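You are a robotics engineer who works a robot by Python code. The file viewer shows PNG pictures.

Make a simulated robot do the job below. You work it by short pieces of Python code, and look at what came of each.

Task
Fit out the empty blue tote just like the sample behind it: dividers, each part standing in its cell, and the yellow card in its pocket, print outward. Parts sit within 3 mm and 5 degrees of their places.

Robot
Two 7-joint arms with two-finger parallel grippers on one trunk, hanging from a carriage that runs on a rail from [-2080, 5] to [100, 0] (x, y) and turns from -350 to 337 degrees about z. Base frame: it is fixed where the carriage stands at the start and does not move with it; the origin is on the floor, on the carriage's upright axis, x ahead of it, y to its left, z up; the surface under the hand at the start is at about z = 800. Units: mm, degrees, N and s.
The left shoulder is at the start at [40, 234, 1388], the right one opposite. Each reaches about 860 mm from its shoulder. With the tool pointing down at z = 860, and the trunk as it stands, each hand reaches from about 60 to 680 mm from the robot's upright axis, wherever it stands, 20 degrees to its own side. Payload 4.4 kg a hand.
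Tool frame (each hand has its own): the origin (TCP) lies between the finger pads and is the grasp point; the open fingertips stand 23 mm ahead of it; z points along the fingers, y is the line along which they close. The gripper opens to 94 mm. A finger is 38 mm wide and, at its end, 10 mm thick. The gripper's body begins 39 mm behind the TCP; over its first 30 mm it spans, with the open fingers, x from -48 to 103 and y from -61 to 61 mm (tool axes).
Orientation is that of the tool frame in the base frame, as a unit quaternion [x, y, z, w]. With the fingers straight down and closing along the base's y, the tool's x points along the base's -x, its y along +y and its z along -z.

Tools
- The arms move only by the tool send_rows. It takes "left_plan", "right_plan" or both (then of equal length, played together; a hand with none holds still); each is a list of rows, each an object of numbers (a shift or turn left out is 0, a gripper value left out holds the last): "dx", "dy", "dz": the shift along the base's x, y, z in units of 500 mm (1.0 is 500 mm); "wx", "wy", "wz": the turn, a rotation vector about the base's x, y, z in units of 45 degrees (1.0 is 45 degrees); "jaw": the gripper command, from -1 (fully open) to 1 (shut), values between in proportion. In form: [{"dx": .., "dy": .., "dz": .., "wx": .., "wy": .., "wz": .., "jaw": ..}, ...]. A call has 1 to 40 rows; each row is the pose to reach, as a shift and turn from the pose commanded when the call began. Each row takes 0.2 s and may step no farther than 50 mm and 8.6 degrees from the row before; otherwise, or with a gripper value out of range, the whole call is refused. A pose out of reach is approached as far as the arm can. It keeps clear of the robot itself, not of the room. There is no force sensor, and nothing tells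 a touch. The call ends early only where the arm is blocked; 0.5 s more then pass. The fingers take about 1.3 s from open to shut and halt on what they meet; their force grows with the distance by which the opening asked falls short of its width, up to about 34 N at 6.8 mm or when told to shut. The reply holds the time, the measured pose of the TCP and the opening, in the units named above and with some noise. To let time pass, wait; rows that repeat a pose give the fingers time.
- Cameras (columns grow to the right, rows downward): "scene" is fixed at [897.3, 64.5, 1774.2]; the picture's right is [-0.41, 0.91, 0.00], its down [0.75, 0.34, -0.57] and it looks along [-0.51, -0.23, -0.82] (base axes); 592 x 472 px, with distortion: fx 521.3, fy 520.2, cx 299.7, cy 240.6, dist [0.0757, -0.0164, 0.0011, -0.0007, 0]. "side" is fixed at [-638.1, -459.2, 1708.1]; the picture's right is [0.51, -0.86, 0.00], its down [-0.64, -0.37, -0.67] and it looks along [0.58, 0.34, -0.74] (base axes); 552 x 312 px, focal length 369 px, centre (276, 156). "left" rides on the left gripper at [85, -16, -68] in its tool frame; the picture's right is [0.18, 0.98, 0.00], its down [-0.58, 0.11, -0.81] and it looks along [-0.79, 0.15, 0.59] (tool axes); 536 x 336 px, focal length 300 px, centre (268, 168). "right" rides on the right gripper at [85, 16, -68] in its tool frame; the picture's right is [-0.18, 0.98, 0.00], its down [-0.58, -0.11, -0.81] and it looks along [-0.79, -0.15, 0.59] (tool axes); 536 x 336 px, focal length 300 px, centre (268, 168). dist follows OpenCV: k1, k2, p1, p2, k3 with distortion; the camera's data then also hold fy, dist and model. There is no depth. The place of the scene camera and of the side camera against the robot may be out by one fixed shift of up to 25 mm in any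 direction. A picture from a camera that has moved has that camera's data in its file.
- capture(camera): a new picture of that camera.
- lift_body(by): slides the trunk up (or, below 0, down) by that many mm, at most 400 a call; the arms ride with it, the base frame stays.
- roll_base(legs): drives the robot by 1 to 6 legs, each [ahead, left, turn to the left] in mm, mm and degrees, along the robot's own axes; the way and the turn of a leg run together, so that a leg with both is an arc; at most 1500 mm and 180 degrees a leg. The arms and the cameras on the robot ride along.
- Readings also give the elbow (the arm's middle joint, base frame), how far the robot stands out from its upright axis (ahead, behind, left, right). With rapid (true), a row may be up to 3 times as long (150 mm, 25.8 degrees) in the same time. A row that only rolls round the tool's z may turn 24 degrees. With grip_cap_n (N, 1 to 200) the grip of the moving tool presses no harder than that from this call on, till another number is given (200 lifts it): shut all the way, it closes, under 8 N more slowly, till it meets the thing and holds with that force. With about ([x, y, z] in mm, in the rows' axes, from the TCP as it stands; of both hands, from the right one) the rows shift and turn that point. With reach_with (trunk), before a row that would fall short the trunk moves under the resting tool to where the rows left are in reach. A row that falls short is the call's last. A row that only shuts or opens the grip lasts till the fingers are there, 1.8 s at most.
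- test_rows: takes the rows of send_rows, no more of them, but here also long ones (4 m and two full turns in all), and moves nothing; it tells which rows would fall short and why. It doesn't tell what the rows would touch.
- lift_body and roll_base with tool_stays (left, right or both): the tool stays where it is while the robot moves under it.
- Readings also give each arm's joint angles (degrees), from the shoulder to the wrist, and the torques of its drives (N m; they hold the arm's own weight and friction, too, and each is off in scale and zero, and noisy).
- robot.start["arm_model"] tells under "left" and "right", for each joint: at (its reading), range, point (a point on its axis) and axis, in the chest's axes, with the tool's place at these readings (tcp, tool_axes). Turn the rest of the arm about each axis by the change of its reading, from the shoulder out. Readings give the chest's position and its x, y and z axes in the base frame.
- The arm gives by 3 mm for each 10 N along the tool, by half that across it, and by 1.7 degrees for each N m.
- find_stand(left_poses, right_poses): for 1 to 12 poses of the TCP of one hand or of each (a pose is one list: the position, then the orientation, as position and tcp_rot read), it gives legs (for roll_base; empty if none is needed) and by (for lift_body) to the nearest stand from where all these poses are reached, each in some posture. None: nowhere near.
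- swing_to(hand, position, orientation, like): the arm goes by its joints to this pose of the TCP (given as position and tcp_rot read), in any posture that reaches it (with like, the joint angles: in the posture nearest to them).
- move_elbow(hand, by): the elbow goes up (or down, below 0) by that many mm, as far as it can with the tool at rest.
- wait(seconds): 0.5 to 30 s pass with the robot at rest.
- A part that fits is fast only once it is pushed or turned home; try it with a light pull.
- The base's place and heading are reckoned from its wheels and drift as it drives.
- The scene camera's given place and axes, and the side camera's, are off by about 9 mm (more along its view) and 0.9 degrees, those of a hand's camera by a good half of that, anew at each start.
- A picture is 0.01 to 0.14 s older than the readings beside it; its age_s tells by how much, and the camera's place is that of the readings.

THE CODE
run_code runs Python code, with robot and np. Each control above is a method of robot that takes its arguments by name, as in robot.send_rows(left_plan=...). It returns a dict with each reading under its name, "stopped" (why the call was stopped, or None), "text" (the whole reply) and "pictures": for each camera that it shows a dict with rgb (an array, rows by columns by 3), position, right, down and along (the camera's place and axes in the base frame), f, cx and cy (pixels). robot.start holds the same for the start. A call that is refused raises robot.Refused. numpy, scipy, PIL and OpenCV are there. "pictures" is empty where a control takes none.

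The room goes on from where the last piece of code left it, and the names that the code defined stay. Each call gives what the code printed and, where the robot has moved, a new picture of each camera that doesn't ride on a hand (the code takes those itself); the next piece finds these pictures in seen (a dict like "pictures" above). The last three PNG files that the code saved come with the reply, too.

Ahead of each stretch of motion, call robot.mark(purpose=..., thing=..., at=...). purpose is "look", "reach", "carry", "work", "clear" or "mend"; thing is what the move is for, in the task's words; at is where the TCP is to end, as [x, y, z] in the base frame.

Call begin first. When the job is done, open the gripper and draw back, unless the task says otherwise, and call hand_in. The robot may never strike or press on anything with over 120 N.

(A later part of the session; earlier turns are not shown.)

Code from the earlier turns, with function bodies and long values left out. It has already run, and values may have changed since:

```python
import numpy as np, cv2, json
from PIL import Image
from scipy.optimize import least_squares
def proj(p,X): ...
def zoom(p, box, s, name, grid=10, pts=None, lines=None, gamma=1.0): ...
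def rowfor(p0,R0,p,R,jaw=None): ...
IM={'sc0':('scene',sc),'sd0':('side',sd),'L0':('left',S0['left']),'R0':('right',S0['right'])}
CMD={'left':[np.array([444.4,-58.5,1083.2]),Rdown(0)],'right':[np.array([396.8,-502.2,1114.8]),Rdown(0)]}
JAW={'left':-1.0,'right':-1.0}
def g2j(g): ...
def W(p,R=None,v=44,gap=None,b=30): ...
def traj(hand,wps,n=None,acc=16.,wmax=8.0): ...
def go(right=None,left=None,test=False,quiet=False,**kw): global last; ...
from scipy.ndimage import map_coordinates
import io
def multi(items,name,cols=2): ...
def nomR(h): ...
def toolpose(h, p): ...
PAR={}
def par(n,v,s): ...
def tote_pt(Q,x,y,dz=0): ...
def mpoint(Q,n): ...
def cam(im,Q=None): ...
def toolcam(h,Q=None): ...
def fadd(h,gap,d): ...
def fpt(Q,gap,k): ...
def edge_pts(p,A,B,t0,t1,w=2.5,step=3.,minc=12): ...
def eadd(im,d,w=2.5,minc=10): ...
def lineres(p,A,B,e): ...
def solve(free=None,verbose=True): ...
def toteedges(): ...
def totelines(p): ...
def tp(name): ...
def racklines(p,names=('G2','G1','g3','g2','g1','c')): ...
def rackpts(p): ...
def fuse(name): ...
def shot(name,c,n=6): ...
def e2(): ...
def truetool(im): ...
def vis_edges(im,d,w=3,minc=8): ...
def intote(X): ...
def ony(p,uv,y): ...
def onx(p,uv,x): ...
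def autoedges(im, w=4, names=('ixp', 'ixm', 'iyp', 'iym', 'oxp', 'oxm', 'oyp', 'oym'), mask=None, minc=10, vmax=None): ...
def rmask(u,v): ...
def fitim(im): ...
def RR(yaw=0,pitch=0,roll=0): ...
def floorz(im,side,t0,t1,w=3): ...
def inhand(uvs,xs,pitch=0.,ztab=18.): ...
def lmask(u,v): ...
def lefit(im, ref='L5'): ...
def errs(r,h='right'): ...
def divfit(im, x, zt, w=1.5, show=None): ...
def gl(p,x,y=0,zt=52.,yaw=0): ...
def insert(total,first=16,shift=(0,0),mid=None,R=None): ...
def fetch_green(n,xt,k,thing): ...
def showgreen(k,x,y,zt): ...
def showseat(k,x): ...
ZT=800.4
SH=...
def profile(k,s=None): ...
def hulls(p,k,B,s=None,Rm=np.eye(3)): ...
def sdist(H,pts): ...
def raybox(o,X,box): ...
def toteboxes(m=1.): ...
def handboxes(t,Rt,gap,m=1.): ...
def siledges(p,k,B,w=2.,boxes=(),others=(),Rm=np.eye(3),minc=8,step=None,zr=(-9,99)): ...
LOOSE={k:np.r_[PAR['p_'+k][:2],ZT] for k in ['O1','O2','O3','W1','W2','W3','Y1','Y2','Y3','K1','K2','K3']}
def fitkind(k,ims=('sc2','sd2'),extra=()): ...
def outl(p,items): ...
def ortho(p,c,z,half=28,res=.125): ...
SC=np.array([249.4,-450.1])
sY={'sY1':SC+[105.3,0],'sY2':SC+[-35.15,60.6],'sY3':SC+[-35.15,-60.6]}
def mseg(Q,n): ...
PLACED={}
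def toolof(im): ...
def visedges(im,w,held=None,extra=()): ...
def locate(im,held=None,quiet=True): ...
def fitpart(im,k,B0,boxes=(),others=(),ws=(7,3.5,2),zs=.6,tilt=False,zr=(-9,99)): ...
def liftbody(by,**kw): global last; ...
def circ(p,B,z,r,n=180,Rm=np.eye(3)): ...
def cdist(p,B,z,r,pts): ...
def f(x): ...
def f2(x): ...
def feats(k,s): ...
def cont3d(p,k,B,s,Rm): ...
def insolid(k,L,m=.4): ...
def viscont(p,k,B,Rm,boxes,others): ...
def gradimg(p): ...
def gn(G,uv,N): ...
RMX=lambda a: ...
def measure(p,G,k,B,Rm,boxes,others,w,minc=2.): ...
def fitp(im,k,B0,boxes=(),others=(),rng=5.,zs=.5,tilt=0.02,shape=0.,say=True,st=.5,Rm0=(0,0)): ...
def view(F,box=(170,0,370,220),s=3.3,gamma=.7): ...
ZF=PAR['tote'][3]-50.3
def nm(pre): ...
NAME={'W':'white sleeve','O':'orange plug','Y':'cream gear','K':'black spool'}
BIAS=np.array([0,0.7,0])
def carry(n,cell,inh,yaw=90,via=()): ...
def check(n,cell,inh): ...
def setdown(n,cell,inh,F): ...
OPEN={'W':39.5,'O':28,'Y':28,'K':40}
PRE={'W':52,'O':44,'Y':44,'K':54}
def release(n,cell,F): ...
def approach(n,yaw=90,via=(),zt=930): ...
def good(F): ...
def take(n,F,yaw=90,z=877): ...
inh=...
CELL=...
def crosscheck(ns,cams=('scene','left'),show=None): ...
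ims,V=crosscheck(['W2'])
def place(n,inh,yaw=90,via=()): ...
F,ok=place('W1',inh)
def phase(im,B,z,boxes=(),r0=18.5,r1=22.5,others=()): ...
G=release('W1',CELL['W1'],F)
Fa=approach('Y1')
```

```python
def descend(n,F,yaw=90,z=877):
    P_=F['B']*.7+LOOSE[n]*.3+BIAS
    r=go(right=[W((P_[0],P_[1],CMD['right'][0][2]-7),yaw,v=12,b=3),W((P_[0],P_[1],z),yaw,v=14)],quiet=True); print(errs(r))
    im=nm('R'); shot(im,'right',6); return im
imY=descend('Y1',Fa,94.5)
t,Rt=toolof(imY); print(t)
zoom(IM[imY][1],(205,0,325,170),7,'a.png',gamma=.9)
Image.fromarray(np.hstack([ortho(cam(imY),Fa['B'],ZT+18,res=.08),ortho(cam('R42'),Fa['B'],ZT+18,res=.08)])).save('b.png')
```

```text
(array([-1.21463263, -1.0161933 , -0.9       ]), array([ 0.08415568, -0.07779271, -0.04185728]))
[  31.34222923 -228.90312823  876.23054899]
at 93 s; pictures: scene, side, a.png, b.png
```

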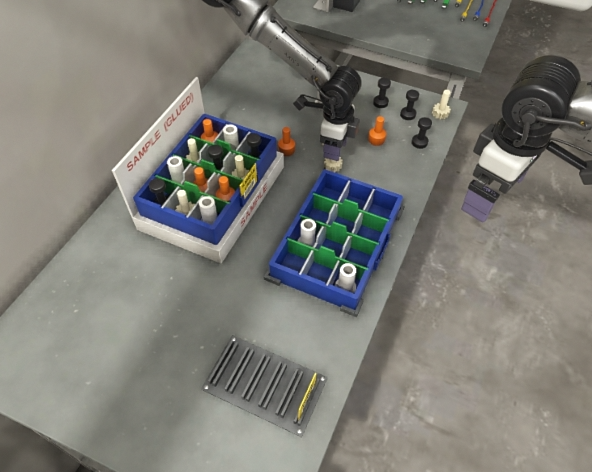

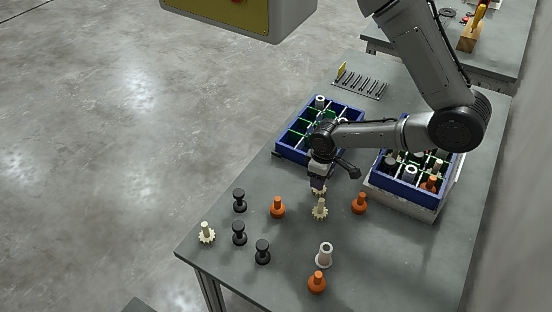

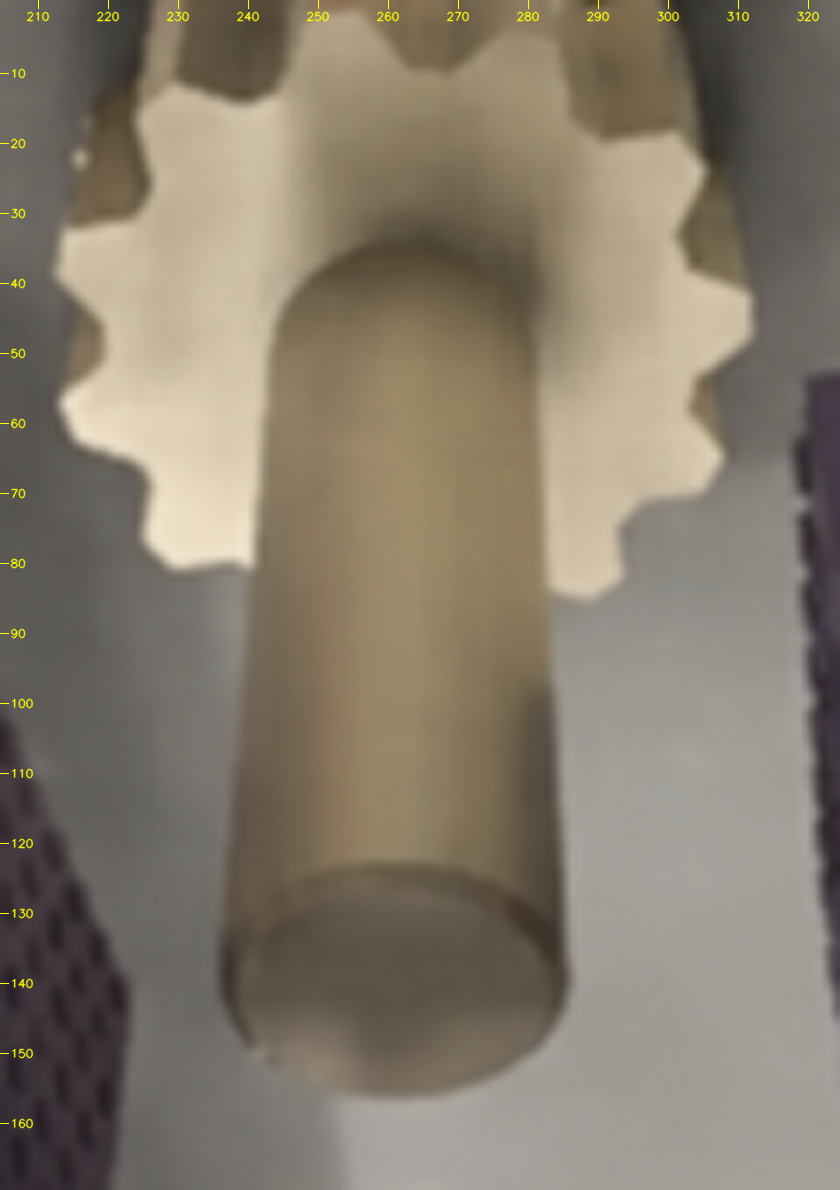

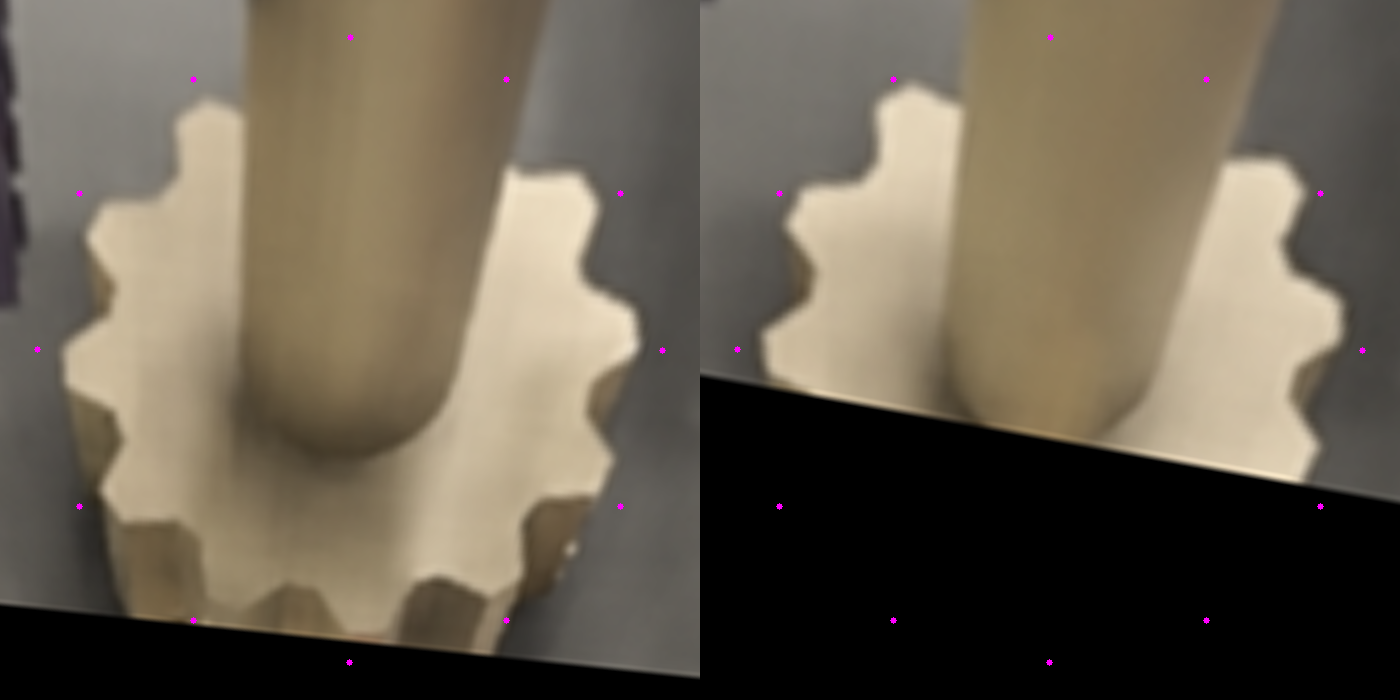

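```python
PH=[4.]; SH['Y']=np.array([23,18,8.7,73.7])
_feats=feats; _cont3d=cont3d
def feats(k,s):
    if k=='Y': return [(s[1],s[2]),(s[3]-1.1,s[2]),(s[3],s[2]-.9)],[(s[1],s[3]-1,s[2])]
    return _feats(k,s)
def cont3d(p,k,B,s,Rm):
    X,T=_cont3d(p,k,B,s,Rm)
    if k!='Y': return X,T
    a=np.radians(PH[0]+(np.arange(12)[:,None]*30+np.array([-11,-4,4,11])).ravel()); r=np.tile([s[0]-3.2,s[0],s[0],s[0]-3.2],12)
    V=np.stack([r*np.cos(a),r*np.sin(a),0*a+s[1]],1); D=np.roll(V,-1,0)-V
    P_=np.vstack([V+D*f for f in(.35,.65)]); D=np.vstack([D,D]); return np.vstack([X,P_]),np.vstack([T,D/np.linalg.norm(D,axis=1,keepdims=True)])
hb=handboxes(t,Rt,44)
F1=fitp(imY,'Y',np.r_[Fa['B'][:2],ZT],hb,rng=2,zs=.3); F1=fitp(imY,'Y',np.r_[F1['B'][:2],ZT],hb,rng=0,zs=.1,shape=.3)
t_,R_=toolof('R42'); Fa=fitp('R42','Y',np.r_[F1['B'][:2],ZT],handboxes(t_,R_,44),rng=2)
print(phase(imY,F1['B'],SH['Y'][1],hb,20.5,22.5))
def close(n,F1):
    k=n[0]; oth=[(m[0],B) for m,B in LOOSE.items() if m!=n]
    r=robot.send_rows(right_plan=[{'jaw':1.0}]); JAW['right']=1.0; globals()['last']=r
    im=nm('R'); shot(im,'right',4); t,Rt=toolof(im)
    F2=fitp(im,k,np.r_[F1['B'][:2],ZT],handboxes(t,Rt,r['right_finger_gap']),oth,rng=3,tilt=1.)
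    inh=(F2['B']-t)@Rt; print(' took',n,'gap',r['right_finger_gap'],'in tool',inh.round(1)); return F2,inh
F2,inh=close('Y1',F1)
multi([view(F1),view(F2)],'a.png')
# tooth turn in the sample
sh=np.r_[SC-PAR['tote'][:2],50]; sb=[(c+sh,R_,h) for c,R_,h in toteboxes(2)]+[(np.array([249,-347,895.]),np.eye(3),np.array([40,4,32.]))]
for n,c in sY.items(): print(n,[(im,phase(im,np.r_[c,ZT+55],SH['Y'][1],sb,19.5,23)) for im in('sc0','sd0')])
```

```text
R43 Y: 263/265 edges, mad 0.34 px, base [  32.4 -229.9  800.2] tilt [ 0. -0.] 
  R43 Y: 264/266 edges, mad 0.30 px, base [  32.4 -229.9  800.4] tilt [-0.  0.] [22.9 18.1  8.9 73.5]
  R42 Y: 220/226 edges, mad 0.28 px, base [  32.7 -229.3  801.4] tilt [0. 0.] 
(np.float64(3.2), np.float64(25.8), 292)
  R44 Y: 165/165 edges, mad 0.26 px, base [  31.3 -229.8  800. ] tilt [-0.1 -0. ] 
 took Y1 gap 16.9 in tool [ 1.4 -0.  76.2]
sY1 [('sc0', (np.float64(6.1), np.float64(10.9), 60)), ('sd0', (np.float64(0.0), np.float64(0.0), 0))]
sY2 [('sc0', (np.float64(5.7), np.float64(7.0), 54)), ('sd0', (np.float64(4.1), np.float64(14.1), 82))]
sY3 [('sc0', (np.float64(5.8), np.float64(15.3), 27)), ('sd0', (np.float64(4.5), np.float64(15.0), 86))]
at 94 s; pictures: scene, side, a.png
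```

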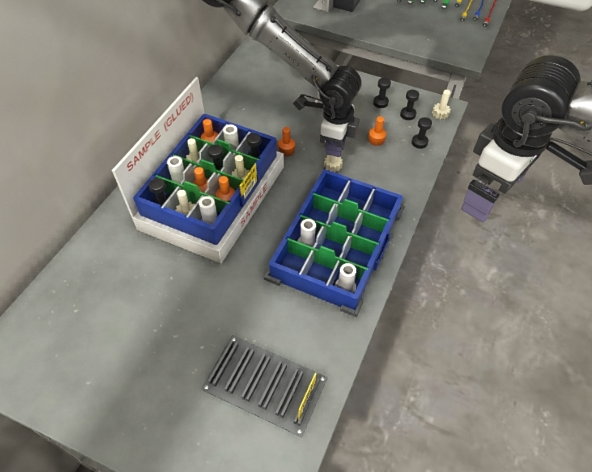

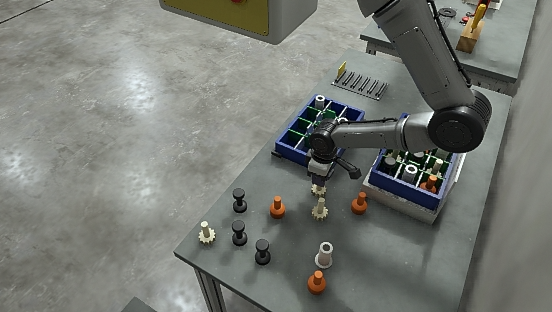

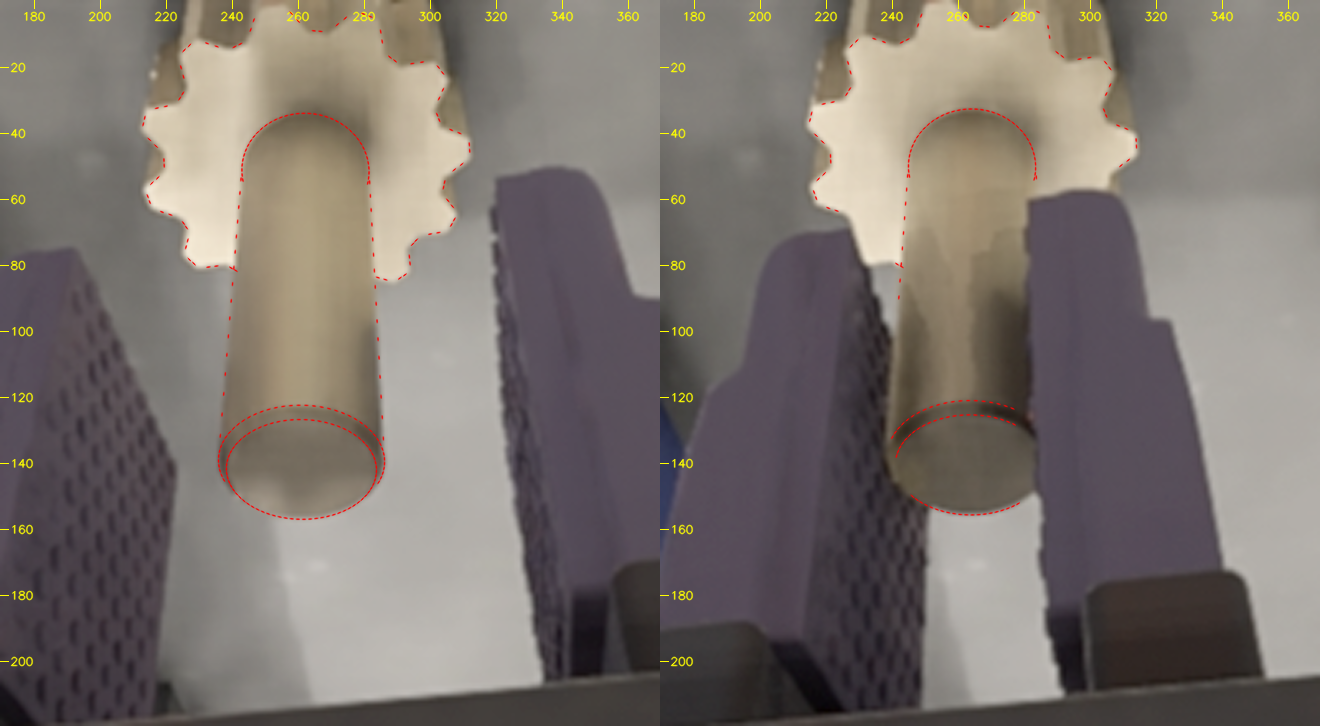

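```python
def setdown(n,cell,inh,F):
    t,Rt=toolof(F['im']); trk=t-CMD['right'][0]+BIAS; err=.25*F['err']+.75*F['err2']
    sh=-(err[:2]-0.8*trk[:2]); dz=-(err[2]-0.7*trk[2])-0.9; c0=CMD['right'][0].copy()
    r=go(right=[W(c0+[sh[0],sh[1],dz*.4],None,v=3,b=.5),W(c0+[sh[0],sh[1],dz],None,v=2.5)],quiet=True); e,er=errs(r); print(' set',sh.round(1),round(dz,1),e.round(1),er.round(2))
    return check(n,cell,inh)
def place(n,inh,yaw=90,via=()):
    F=carry(n,CELL[n],inh,yaw,via)
    if not(good(F) and np.abs(F['err'][:2]).max()<4.5 and F['err'][2]<7): print('CHECK'); return F,False
    F=setdown(n,CELL[n],inh,F); e=.25*F['err']+.75*F['err2']
    return F,bool(good(F) and np.hypot(*e[:2])<1.7 and e[2]<1.5)
PH[0]=5.
F,ok=place('Y1',inh,95.5)
if ok:
    G=release('Y1',CELL['Y1'],F)
    Fa=approach('O1')
    multi([view(G),view(Fa)],'a.png')
else: multi([view(F)],'a.png',1)
```

```text
carry None [-0.4 -1.4 -2. ] [ 0.34 -0.31  0.01] gap 16.9 elbow [195.7, -383.0, 1182.2] [25.8, 27.9, -75.3, 86.8, 34.0, -69.8, -33.8]
  R45: 10 edges, rms 0.30 px, tool in tote [104.2   1.4  28.6] tilt [ 0.2 -0.2  5.2]
  R45 Y: 144/144 edges, mad 0.27 px, base [ 354.7 -130.3  808.7] tilt [ 0.4 -0.3] 
  off its place [-0.5  0.2  3.3]  by the grasp picture [-0.7  0.3  2.7]
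 set [-0.1 -0.3] -4.3 [-1.1 -0.5 -0.3] [ 0.17 -0.15 -0.07]
  R46: 10 edges, rms 0.30 px, tool in tote [104.1   1.3  26.4] tilt [ 0.1 -0.1  5.2]
  R46 Y: 140/140 edges, mad 0.24 px, base [ 354.5 -130.6  806.4] tilt [ 0.2 -0.3] 
  off its place [-0.7 -0.1  1. ]  by the grasp picture [-1.   0.   0.5]
  R47: 8 edges, rms 0.29 px, tool in tote [104.4   1.5  25.3] tilt [0.2 0.1 5.2]
  R47 Y: 224/226 edges, mad 0.38 px, base [ 354.6 -130.4  806.1] tilt [0. 0.] 
  released Y1 off [-0.7  0.1  0.7] gap 27.9
 approach O1 None [-0.1 -0.4 -1. ] [-0.24  0.08  0.32] elbow [17.0, -569.0, 1317.9] [-8.8, 67.5, -80.3, 113.3, 0.4, -45.8, -4.3]
  R48 O: 201/201 edges, mad 0.35 px, base [  34.7 -359.9  803.5] tilt [ 0. -0.] 
  from expected [ 0.1 -1.1  3.1]
at 103 s; pictures: scene, side, a.png
```

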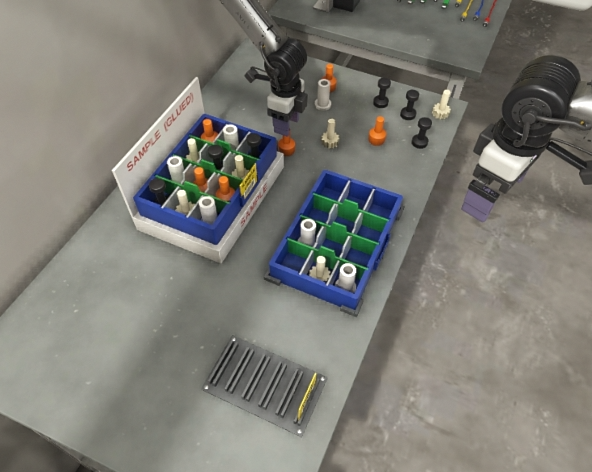

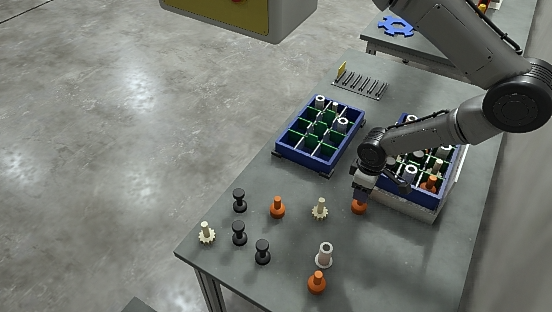

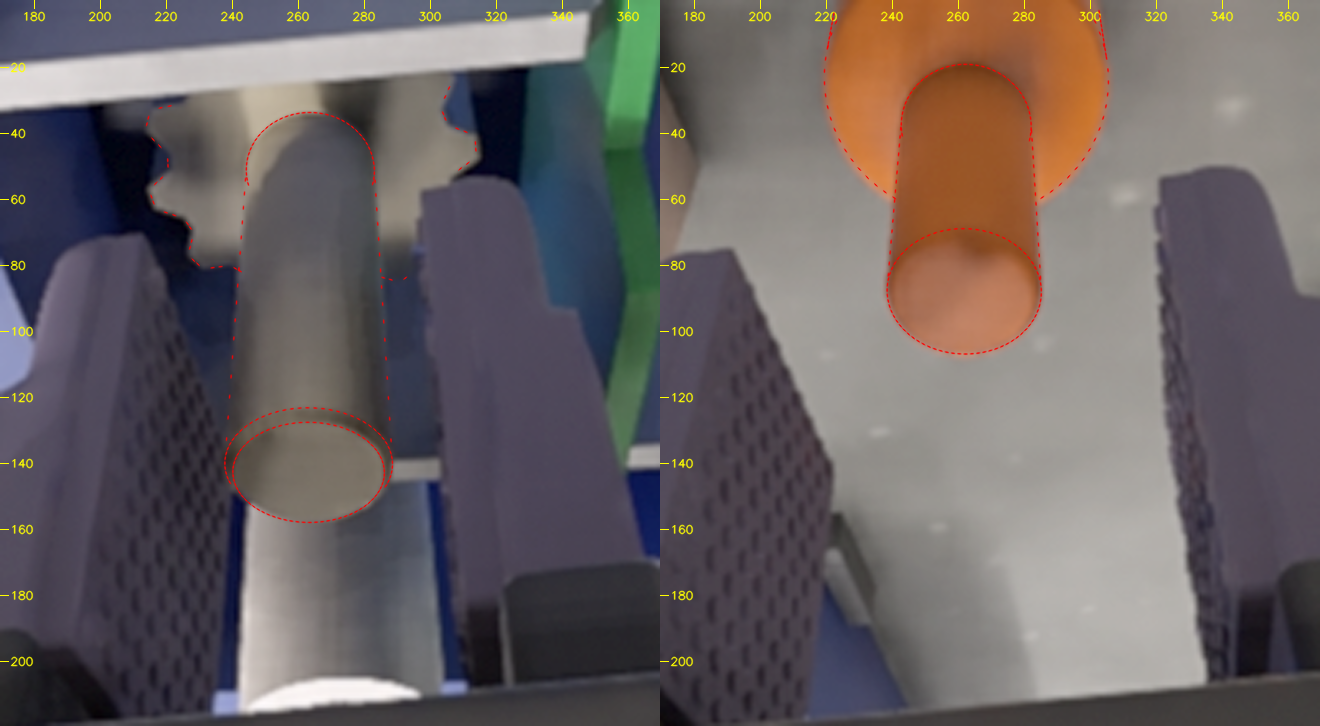

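```python
_feats2=feats
def feats(k,s):
    if k=='O': return [(0,s[0]),(s[1],s[0]),(s[2],s[3]),(s[4]-1.1,s[3]),(s[4],s[3]-.9)],[(0,s[1],s[0]),(s[2],s[4]-1,s[3])]
    return _feats2(k,s)
SH['O']=np.array([22,27,36,9.6,73.7]); Fa['B'][1]=-359.
imO=descend('O1',Fa); t,Rt=toolof(imO); hb=handboxes(t,Rt,44)
F1=fitp(imO,'O',np.r_[Fa['B'][:2],ZT],hb,rng=3,zs=.2)
F1=fitp(imO,'O',np.r_[F1['B'][:2],ZT],hb,rng=0,zs=.1,shape=.6); F1=fitp(imO,'O',np.r_[F1['B'][:2],ZT],hb,rng=0,zs=.1,shape=.6)
t_,R_=toolof(Fa['im']); Fb=fitp(Fa['im'],'O',np.r_[F1['B'][:2],ZT],handboxes(t_,R_,44),rng=2)
Fs=fitp('sc2','O',np.r_[F1['B'][:2],ZT],rng=2,zs=.1); Fl=fitp('L2','O',np.r_[F1['B'][:2],ZT],rng=2,zs=.1)
multi([view(F1,(200,0,330,170),5),view(Fl,(150,180,195,236),14)],'a.png')
```

```text
(array([-1.5894006 , -0.45801749, -0.4       ]), array([-0.24312107,  0.08104036,  0.32416142]))
  R49 O: 289/292 edges, mad 0.91 px, base [  33.7 -358.3  800.8] tilt [-0.  0.] 
  R49 O: 290/293 edges, mad 0.44 px, base [  33.7 -358.3  800.4] tilt [-0. -0.] [21.6 25.7 35.4  9.7 74.3]
  R49 O: 290/293 edges, mad 0.44 px, base [  33.8 -358.1  800.4] tilt [-0. -0.] [21.6 25.5 35.2  9.7 74.2]
  R48 O: 258/260 edges, mad 0.40 px, base [  35.1 -358.2  800.4] tilt [-0.  0.] 
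  sc2 O: 326/326 edges, mad 0.21 px, base [  36.6 -357.9  800.4] tilt [-0.  0.] 
  L2 O: 315/315 edges, mad 0.33 px, base [  36.3 -355.   800.4] tilt [-0.  0.]
at 104 s; pictures: scene, side, a.png
```

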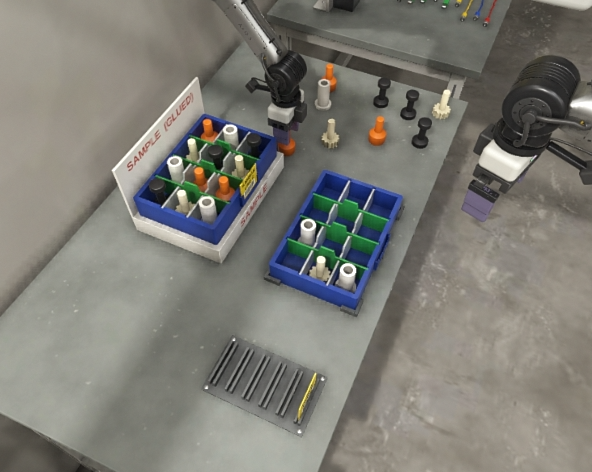

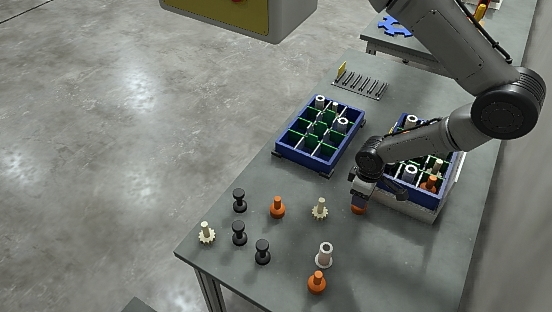

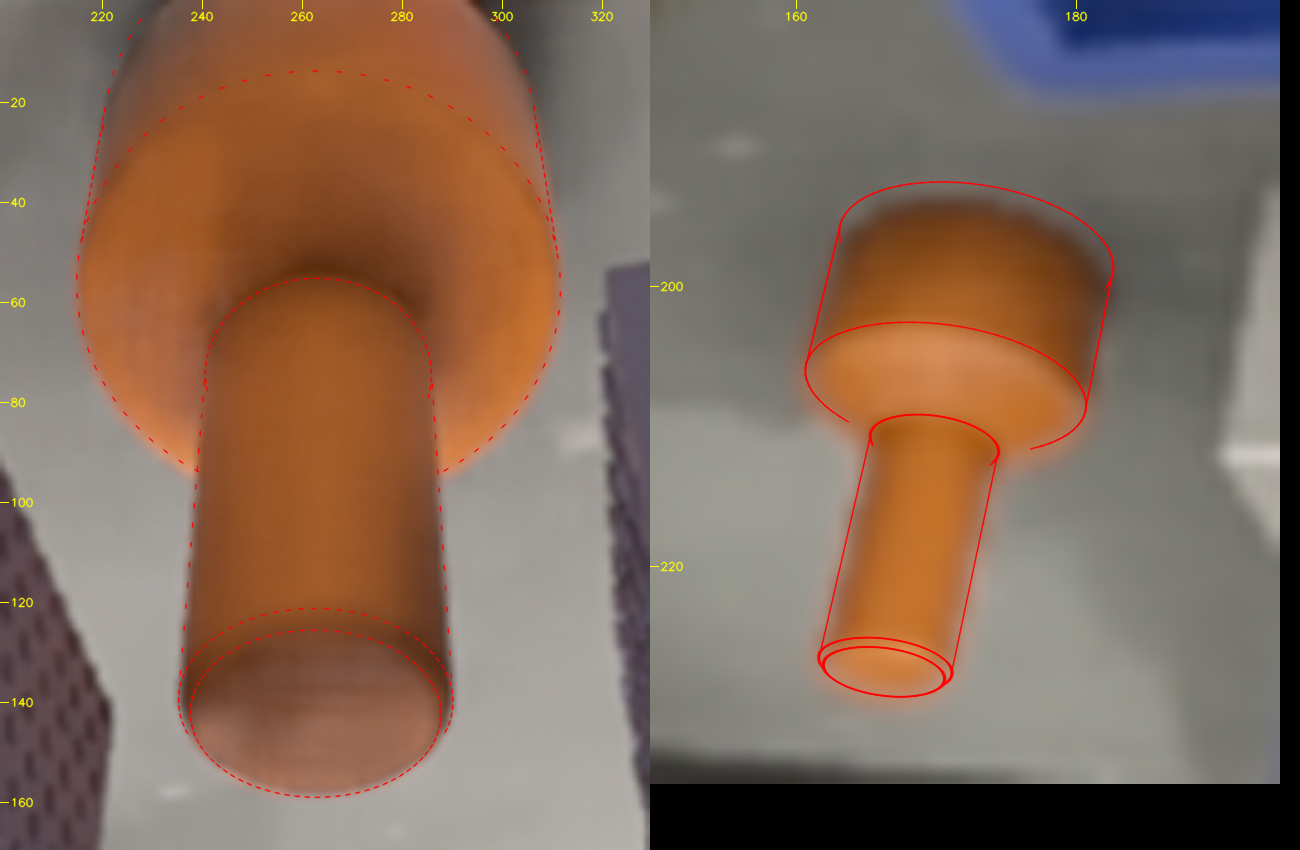

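```python
def jointfit(k,B0,views,shape=1.,so=.6):
    B=np.array(B0,float); n=len(views); off=np.zeros((n,3)); s0=SH[k].copy(); Gs=[gradimg(cam(im)) for im,_ in views]; C=[cam(im) for im,_ in views]; I3=np.eye(3)
    for w in(2.5,1.8,1.3,1.2):
        M=[measure(C[i],Gs[i],k,B+off[i],I3,views[i][1],(),w if views[i][0][0]=='R' else min(w,1.3)) for i in range(n)]
        def f(y):
            r=[]
            for i,(I,E,N,nv) in enumerate(M):
                Bi=np.r_[y[:2],ZT]+y[2+3*i:5+3*i]; L,_=cont3d(C[i],k,Bi,y[2+3*n:],I3); r.append(((proj(C[i],L[I]+Bi)-E)*N).sum(1)/(.3*np.sqrt(max(len(I)/30,1))))
            return np.concatenate(r+[y[2:2+3*n]/so,(y[2+3*n:]-s0)/shape])
        s=least_squares(f,np.r_[B[:2],off.ravel(),SH[k]],loss='soft_l1',x_scale='jac'); B[:2]=s.x[:2]; off=s.x[2:2+3*n].reshape(n,3); SH[k]=s.x[2+3*n:].copy()
    print(k,B.round(1),SH[k].round(1),{views[i][0]:off[i].round(1).tolist() for i in range(n)}); return B
def feats(k,s):
    if k=='O': return [(s[1],s[0]),(s[2],s[3]),(s[4]-1.1,s[3]),(s[4],s[3]-.9)],[(3,s[1],s[0]),(s[2],s[4]-1,s[3])]
    return _feats2(k,s)
B=jointfit('O',[34.5,-358.5,ZT],[(imO,hb),(Fa['im'],handboxes(t_,R_,44)),('sc2',()),('sd2',()),('L2',()),('L21',())])
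F1=fitp(imO,'O',B,hb,rng=2)
F2,inh=close('O1',F1)
multi([view(F1),view(F2)],'a.png')
```

```text
O [  34.6 -358.8  800.4] [21.3 25.4 34.4  9.7 73.2] {'R49': [-1.0, -0.4, 1.8], 'R48': [0.4, -0.2, 1.7], 'sc2': [0.8, 0.2, -1.1], 'sd2': [-0.1, -0.1, -0.1], 'L2': [-0.1, 0.2, -1.9], 'L21': [-0.1, 0.1, -0.6]}
  R49 O: 274/278 edges, mad 0.45 px, base [  33.6 -359.1  802.2] tilt [-0.  0.] 
  R50 O: 167/171 edges, mad 0.28 px, base [  33.1 -359.2  801.6] tilt [-0.5  0.2] 
 took O1 gap 18.9 in tool [ 1.2  0.3 75.6]
at 105 s; pictures: scene, side, a.png
```

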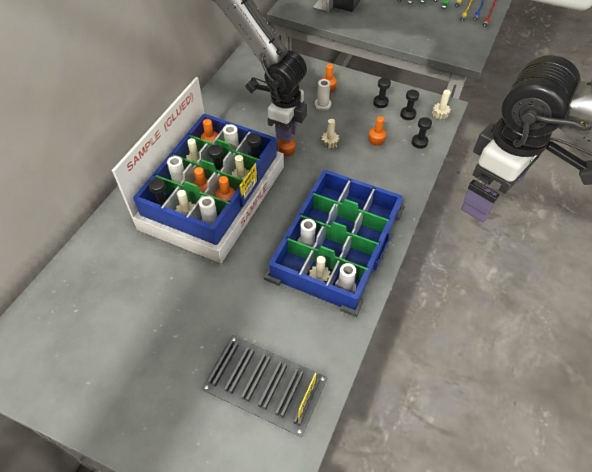

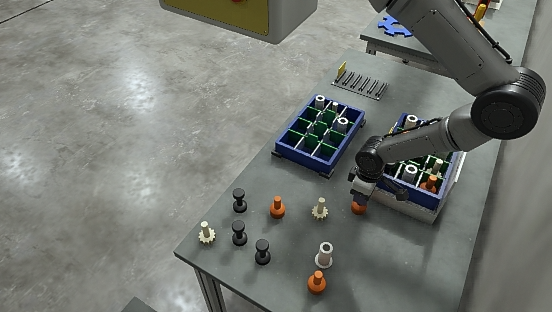

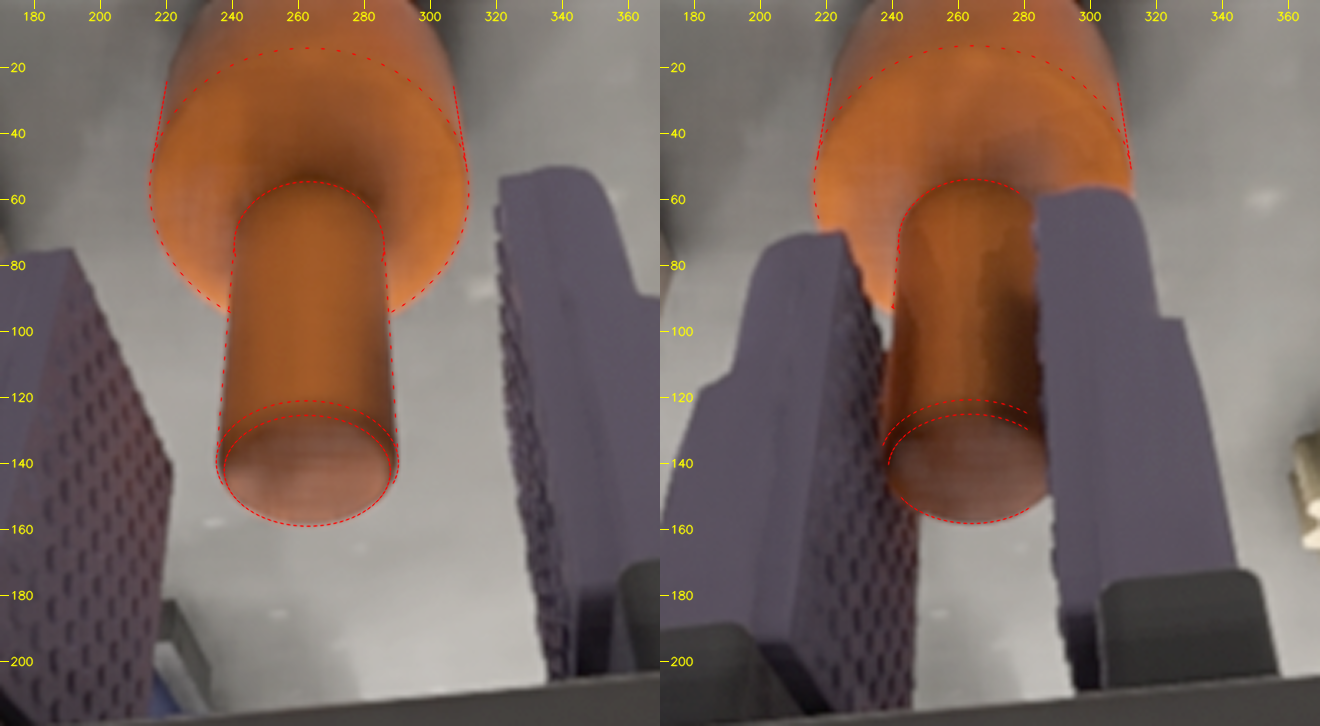

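```python
SH['O'][[1,2,4]]+=0.5; inh[2]+=0.5
F,ok=place('O1',inh,90,via=[(110,-250)])
if ok:
    G=release('O1',CELL['O1'],F)
    PH[0]=14.
    Fa=approach('Y2',99)
    t,Rt=toolof(Fa['im']); print(phase(Fa['im'],Fa['B'],SH['Y'][1],handboxes(t,Rt,44),20.5,22.5))
    multi([view(G),view(Fa)],'a.png')
else: multi([view(F)],'a.png',1)
```

```text
carry None [-0.7 -1.7 -0.9] [-0.16 -0.16  0.24] gap 18.9 elbow [148.5, -399.2, 1169.6] [17.4, 30.9, -73.6, 96.2, 26.2, -72.8, -24.1]
  R51: 12 edges, rms 0.28 px, tool in tote [34.7  0.1 29.5] tilt [-0.2 -0.1  0.1]
  R51 O: 114/116 edges, mad 0.47 px, base [ 284.  -133.3  808.3] tilt [-3.5  0.7] 
  off its place [-1.1 -3.   2.9]  by the grasp picture [-0.6 -1.4  3.8]
 set [0.1 0.9] -4.3 [-0.  -0.2  0.1] [-0.16 -0.16  0.16]
  R52: 11 edges, rms 0.27 px, tool in tote [35.   1.3 26.7] tilt [-0.3 -0.1  0.1]
  R52 O: 114/119 edges, mad 0.36 px, base [ 284.4 -131.   806.8] tilt [-0.8  0.3] 
  off its place [-0.7 -0.6  1.4]  by the grasp picture [-0.3 -0.3  0.9]
  R53: 11 edges, rms 0.38 px, tool in tote [35.1  1.3 25.5] tilt [-0.2  0.   0.1]
  R53 O: 191/201 edges, mad 0.59 px, base [ 284.9 -130.9  807.6] tilt [-0.  0.] 
  released O1 off [-0.2 -0.5  2.2] gap 28.0
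 approach Y2 None [-1. -0. -1.] [-0.24 -0.1   0.08] elbow [-6.5, -529.5, 1261.1] [-12.5, 56.6, -88.0, 115.3, -12.8, -59.4, -3.5]
  R54 Y: 247/249 edges, mad 0.30 px, base [ -41.5 -268.2  801.5] tilt [-0. -0.] 
  from expected [-1.3  0.2  1.1]
(np.float64(13.5), np.float64(24.8), 163)
at 114 s; pictures: scene, side, a.png
```

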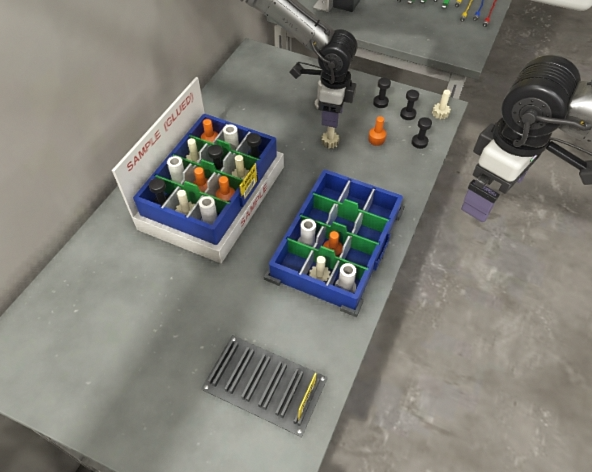

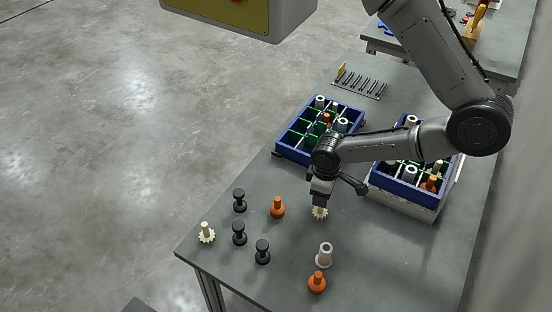

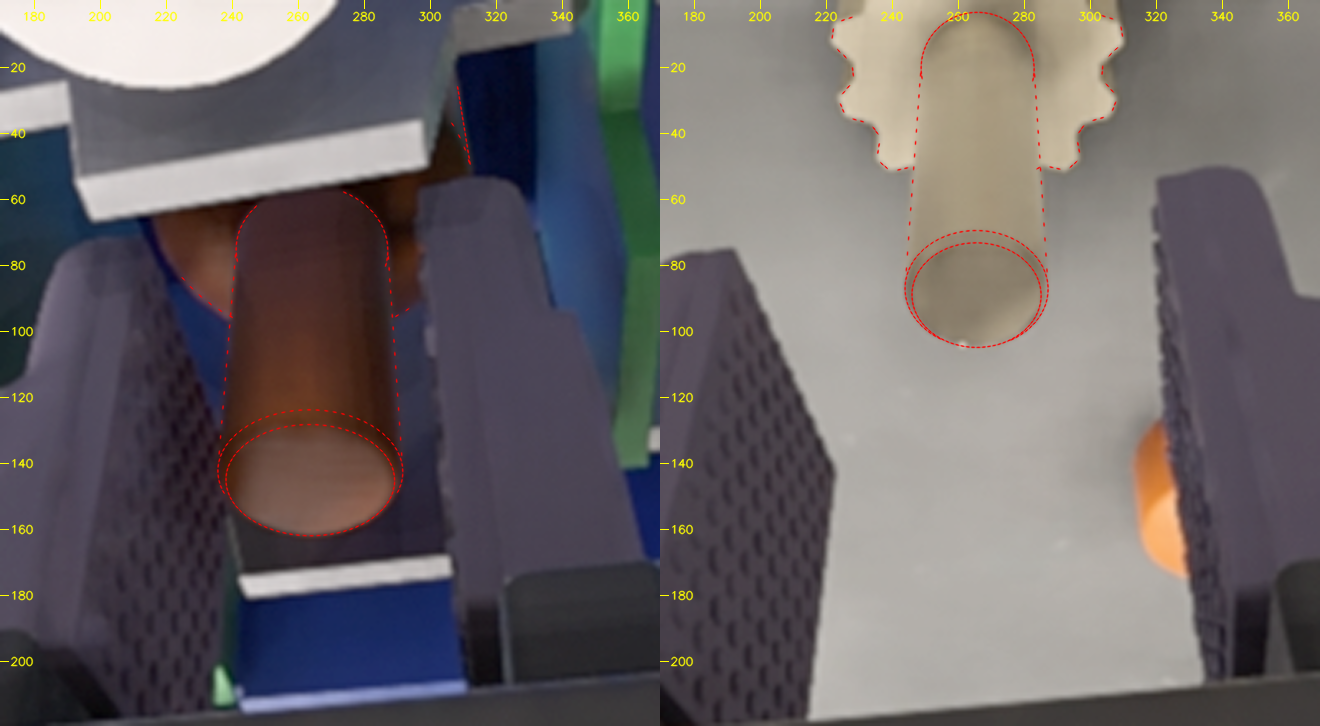

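```python
ims,V=crosscheck(list(PLACED))
def cycle(n,Fa,nxt,yaw0=90,yaw1=90,nyaw=90,via=(),nvia=(),nph=None):
    global F,inh
    assert good(Fa)
    F1,F2,inh=take(n,Fa,yaw0)
    if inh is None or not good(F2): multi([view(F1)],'a.png',1); print('STOP at grasp'); return None
    if n[0]=='Y': PH[0]=PH[0]+yaw1-yaw0
    F,ok=place(n,inh,yaw1,via)
    if not ok: multi([view(F2),view(F)],'a.png'); print('STOP at set-down'); return None
    G=release(n,CELL[n],F)
    if nph is not None: PH[0]=nph
    Fn=approach(nxt,nyaw,nvia) if nxt else None
    multi([view(F2),view(G)]+([view(Fn)] if Fn else []),'a.png',3 if Fn else 2); return Fn
PH[0]=13.7
Fa=cycle('Y2',Fa,'O2',99,90.3)
```

```text
W2  scene [-0.1  0.2] (212, 0.32)  left [0.1 0.3] (195, 0.41)  hand [-0.3 -1. ]
W1  scene [0.3 2.2] (188, 0.34)  left [0.  2.9] (160, 0.51)  hand [-0.3  0.7]
Y1  scene [-0.3  1.3] (268, 0.46)  left [-0.5  2. ] (189, 0.61)  hand [-0.7  0.1]
O1  scene [1.7 2.2] (235, 0.48)  left [1.5 3.1] (180, 0.48)  hand [-0.2 -0.5]
  R57 Y: 253/261 edges, mad 0.28 px, base [ -41.4 -269.   800.8] tilt [-0.  0.] 
  R58 Y: 157/161 edges, mad 0.32 px, base [ -41.6 -268.7  800.5] tilt [-0.4  0.2] 
 took Y2 gap 16.8 in tool [ 1.7  0.2 76.6]
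 carry None [-1.5 -1.8  0.5] [-0.   -0.    0.35] gap 16.8 elbow [102.5, -463.2, 1193.7] [10.4, 41.6, -75.0, 105.5, 21.8, -68.5, -20.9]
  R59: 13 edges, rms 0.38 px, tool in tote [-36.7 -59.5  30.4] tilt [-0.2 -0.1  0.2]
  R59 Y: 139/141 edges, mad 0.25 px, base [ 213.  -191.8  810.2] tilt [-0.1  0. ] 
  off its place [-1.6 -0.9  4.8]  by the grasp picture [-1.6 -0.9  4.1]
 set [0.3 0.4] -4.8 [ 0.4 -2.1  1.4] [-0.    0.16  0.19]
  R60: 12 edges, rms 0.34 px, tool in tote [-34.9 -58.6  26.7] tilt [ 0.  -0.2  0.1]
  R60 Y: 138/140 edges, mad 0.31 px, base [ 215.1 -190.8  806.8] tilt [ 0.2 -0.2] 
  off its place [0.5 0.  1.4]  by the grasp picture [0.3 0.3 0.5]
  R61: 14 edges, rms 0.37 px, tool in tote [-34.7 -58.3  25.6] tilt [-0.  -0.2 -0.2]
  R61 Y: 223/224 edges, mad 0.50 px, base [ 215.1 -190.4  806.5] tilt [ 0. -0.] 
  released Y2 off [0.5 0.4 1.1] gap 27.9
 approach O2 None [ 0.9 -0.5 -1. ] [-0.   -0.16  0.16] elbow [-56.5, -458.6, 1202.0] [-18.8, 41.2, -89.4, 111.4, -19.8, -71.1, 5.9]
  R62 O: 258/258 edges, mad 0.40 px, base [ -99.9 -161.   801.6] tilt [-0.  0.] 
  from expected [-0.6 -0.2  1.2]
at 124 s; pictures: scene, side, a.png
```

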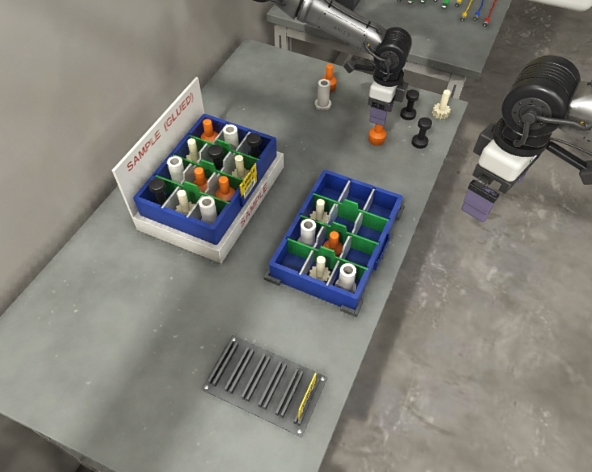

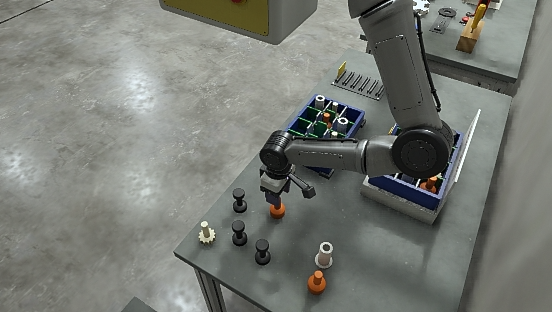

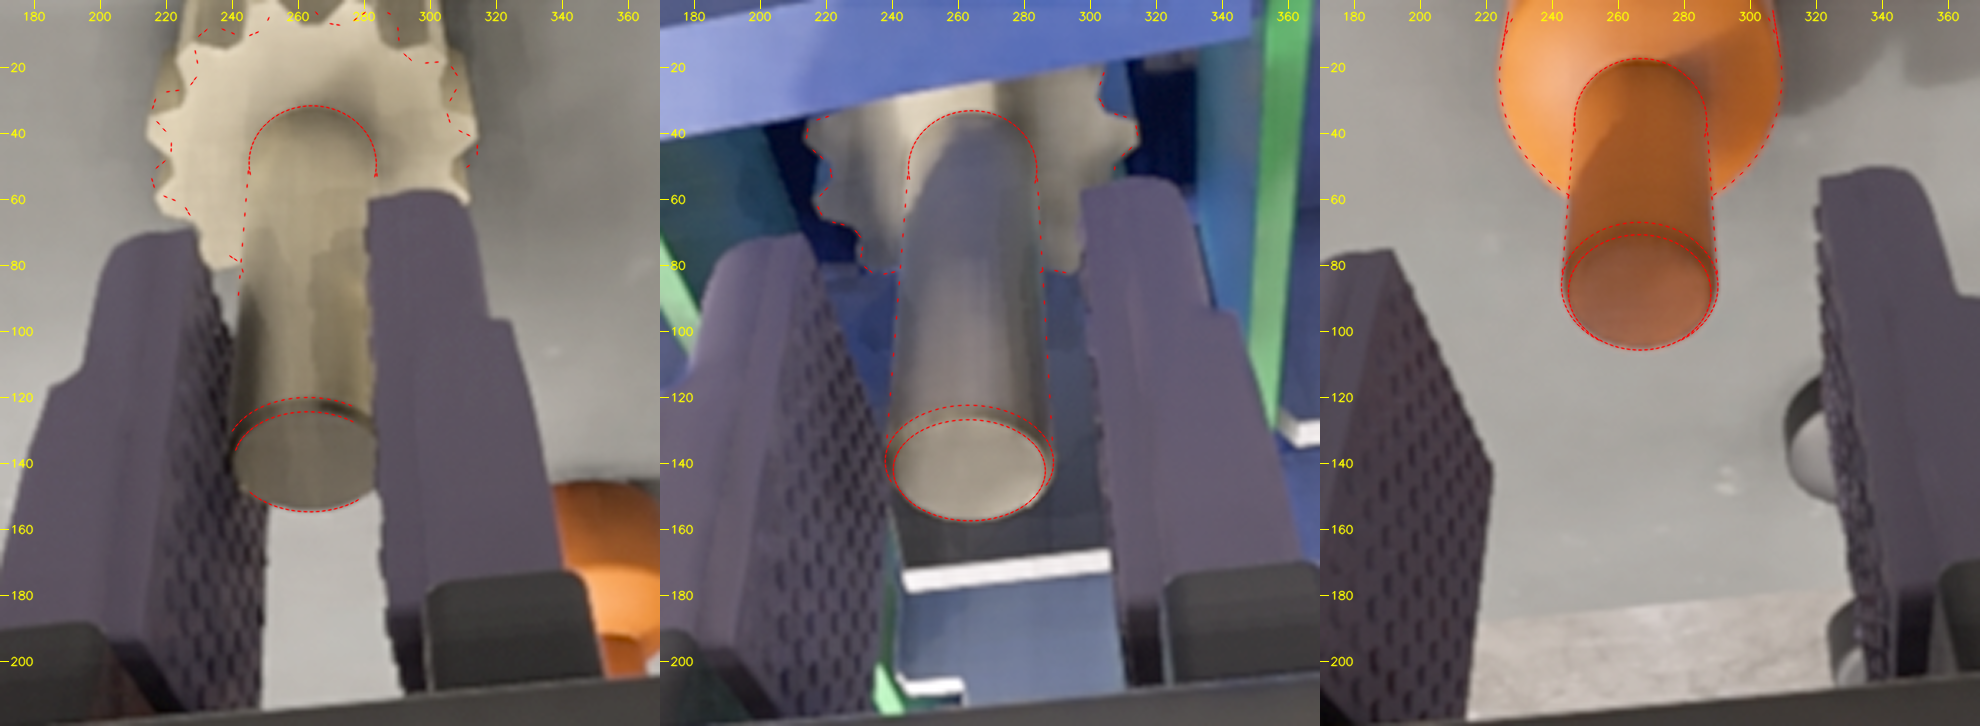

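```python
TOPR={'W':15.8,'Y':8.6,'O':9.4,'K':16.7}
def topfit(n,k,B,views,Hh=73.,say=True):
    # outline of the top end only (far arc and the sides just below it), both radius and height free
    C=[cam(im) for im,_ in views]; Gs=[gradimg(c) for c in C]; y=np.r_[B[0],B[1],B[2]+Hh,[TOPR[k]]*len(C),[9.75]*len(C)]; nV=len(C)
    th=np.linspace(0,2*np.pi,60,endpoint=False)
    def model(y,i):
        c=C[i]; r=y[3+i]; o=c['position']-y[:3]; a=np.arctan2(o[1],o[0]); X=[];T=[]
        t=a+np.pi+np.linspace(-np.pi/2,np.pi/2,30); X.append(np.stack([r*np.cos(t),r*np.sin(t),0*t],1));T.append(np.stack([-np.sin(t),np.cos(t),0*t],1))
        for s in(-1,1):
            zz=-np.linspace(2,9 if k=='K' else 18,8); X.append(np.stack([0*zz+r*np.cos(a+s*np.pi/2),0*zz+r*np.sin(a+s*np.pi/2),zz],1));T.append(np.tile([0,0,1.],(8,1)))
        if k=='W': rb=y[3+nV+i]; X.append(np.stack([rb*np.cos(th),rb*np.sin(th),0*th],1));T.append(np.stack([-np.sin(th),np.cos(th),0*th],1))
        return np.vstack(X)+y[:3],np.vstack(T)
    for w in(1.8,1.3,1.):
        M=[]
        for i,c in enumerate(C):
            X,T=model(y,i); uv=proj(c,X); t=proj(c,X+.2*T)-uv; N=np.stack([t[:,1],-t[:,0]],1); N/=np.linalg.norm(N,axis=1,keepdims=True); ok=np.ones(len(X),bool)
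            for b in views[i][1]: ok&=~raybox(c['position'],X,b)
            s=np.arange(-w-1,w+1.01,.25); g=gn(Gs[i],uv[:,None]+s[None,:,None]*N[:,None],np.repeat(N[:,None],len(s),1)); I=[];E=[]
            for j in np.where(ok)[0]:
                gr=g[j];m=np.argmax(gr*(np.abs(s)<=w))
                if gr[m]<3 or abs(s[m])>=w: continue
                wt=np.clip(gr-.7*gr[m],0,None)*(np.abs(s-s[m])<=1.); I.append(j);E.append(uv[j]+N[j]*(wt@s/wt.sum()))
            M.append((np.array(I,int),np.array(E).reshape(-1,2),N[np.array(I,int)]))
        f=lambda y:np.concatenate([((proj(C[i],model(y,i)[0][I])-E)*N).sum(1)/.35 for i,(I,E,N) in enumerate(M) if len(I)]+[(y[3:3+nV]-TOPR[k])/.4,(y[3+nV:]-9.75)/.4,[(y[2]-B[2]-Hh)/3]])
        s=least_squares(f,y,loss='soft_l1'); y=s.x
    return y,[len(m[0]) for m in M]
def tricheck(ns,extra=(),cams=('scene','left')):
    import contextlib
    views=[]; t,Rt=CMD['right'][0],CMD['right'][1].as_matrix(); hb=handboxes(t,Rt,last['right_finger_gap'],3)+[(t+[0,0,150],np.eye(3),np.array([65,65,70.]))]
    for c in cams:
        im=nm({'scene':'sc','left':'L','side':'sd'}[c]); shot(im,c,10); views.append((im,toteboxes(1)+hb))
        if c=='left':
            with contextlib.redirect_stdout(io.StringIO()): locate(im)
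    out={}
    for n in ns:
        k,B=PLACED[n]; y,m=topfit(n,k,np.r_[B[:2],ZF],views+list(extra)); q=intote(y[:3]); out[n]=q; print(n,'off',(q[:2]-CELL[n]).round(1),'height',round(q[2]+50.3,1),'r',y[3:3+len(m)].round(1),m)
    return views,out
views,out=tricheck(list(PLACED))
# the same measure on the sample, against its own grid
sv=[('sc0',()),('sd0',()),('L21',())]; grid={'sK1':(105.3,-60.6),'sY1':(105.3,0),'sW1':(105.3,60.6),'sW2':(35.15,-60.6),'sO2':(35.15,0),'sO1':(35.15,60.6),'sY3':(-35.15,-60.6),'sK2':(-35.15,0),'sY2':(-35.15,60.6),'sO3':(-105.3,-60.6),'sW3':(-105.3,0),'sK3':(-105.3,60.6)}
for n,c in grid.items():
    y,m=topfit(n,n[1],np.r_[SC+c,855.],sv[:2]); print(n,(y[:2]-SC-c).round(1),y[2].round(1),m)
```

```text
W2 off [0.  0.3] height 73.6 r [16.5 16.6] [106, 103]
W1 off [0.1 2.1] height 72.9 r [16.6 16.8] [106, 106]
Y1 off [-0.1  1.3] height 74.7 r [8.8 9.1] [46, 38]
O1 off [0.9 2.1] height 72.8 r [ 9.9 10. ] [46, 46]
Y2 off [0.8 0.9] height 71.8 r [9.2 9.8] [46, 46]
sK1 [-1.1 -0.7] 931.0 [22, 44]
sY1 [ 0.3 -0.3] 927.6 [46, 46]
sW1 [ 0.6 -0.2] 929.5 [101, 97]
sW2 [0.1 0.4] 933.2 [83, 90]
sO2 [ 0.  -0.1] 928.1 [46, 46]
sO1 [0.5 0.2] 928.2 [46, 46]
sY3 [0.4 0.2] 928.0 [46, 46]
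sK2 [1.1 0.4] 926.9 [45, 43]
sY2 [0.7 0.1] 928.2 [46, 46]
sO3 [0.3 0.2] 927.4 [46, 41]
sW3 [-1.  -0.4] 929.2 [79, 106]
sK3 [2.  0.5] 936.1 [33, 30]
at 124 s; pictures: none, as the robot has not moved
```

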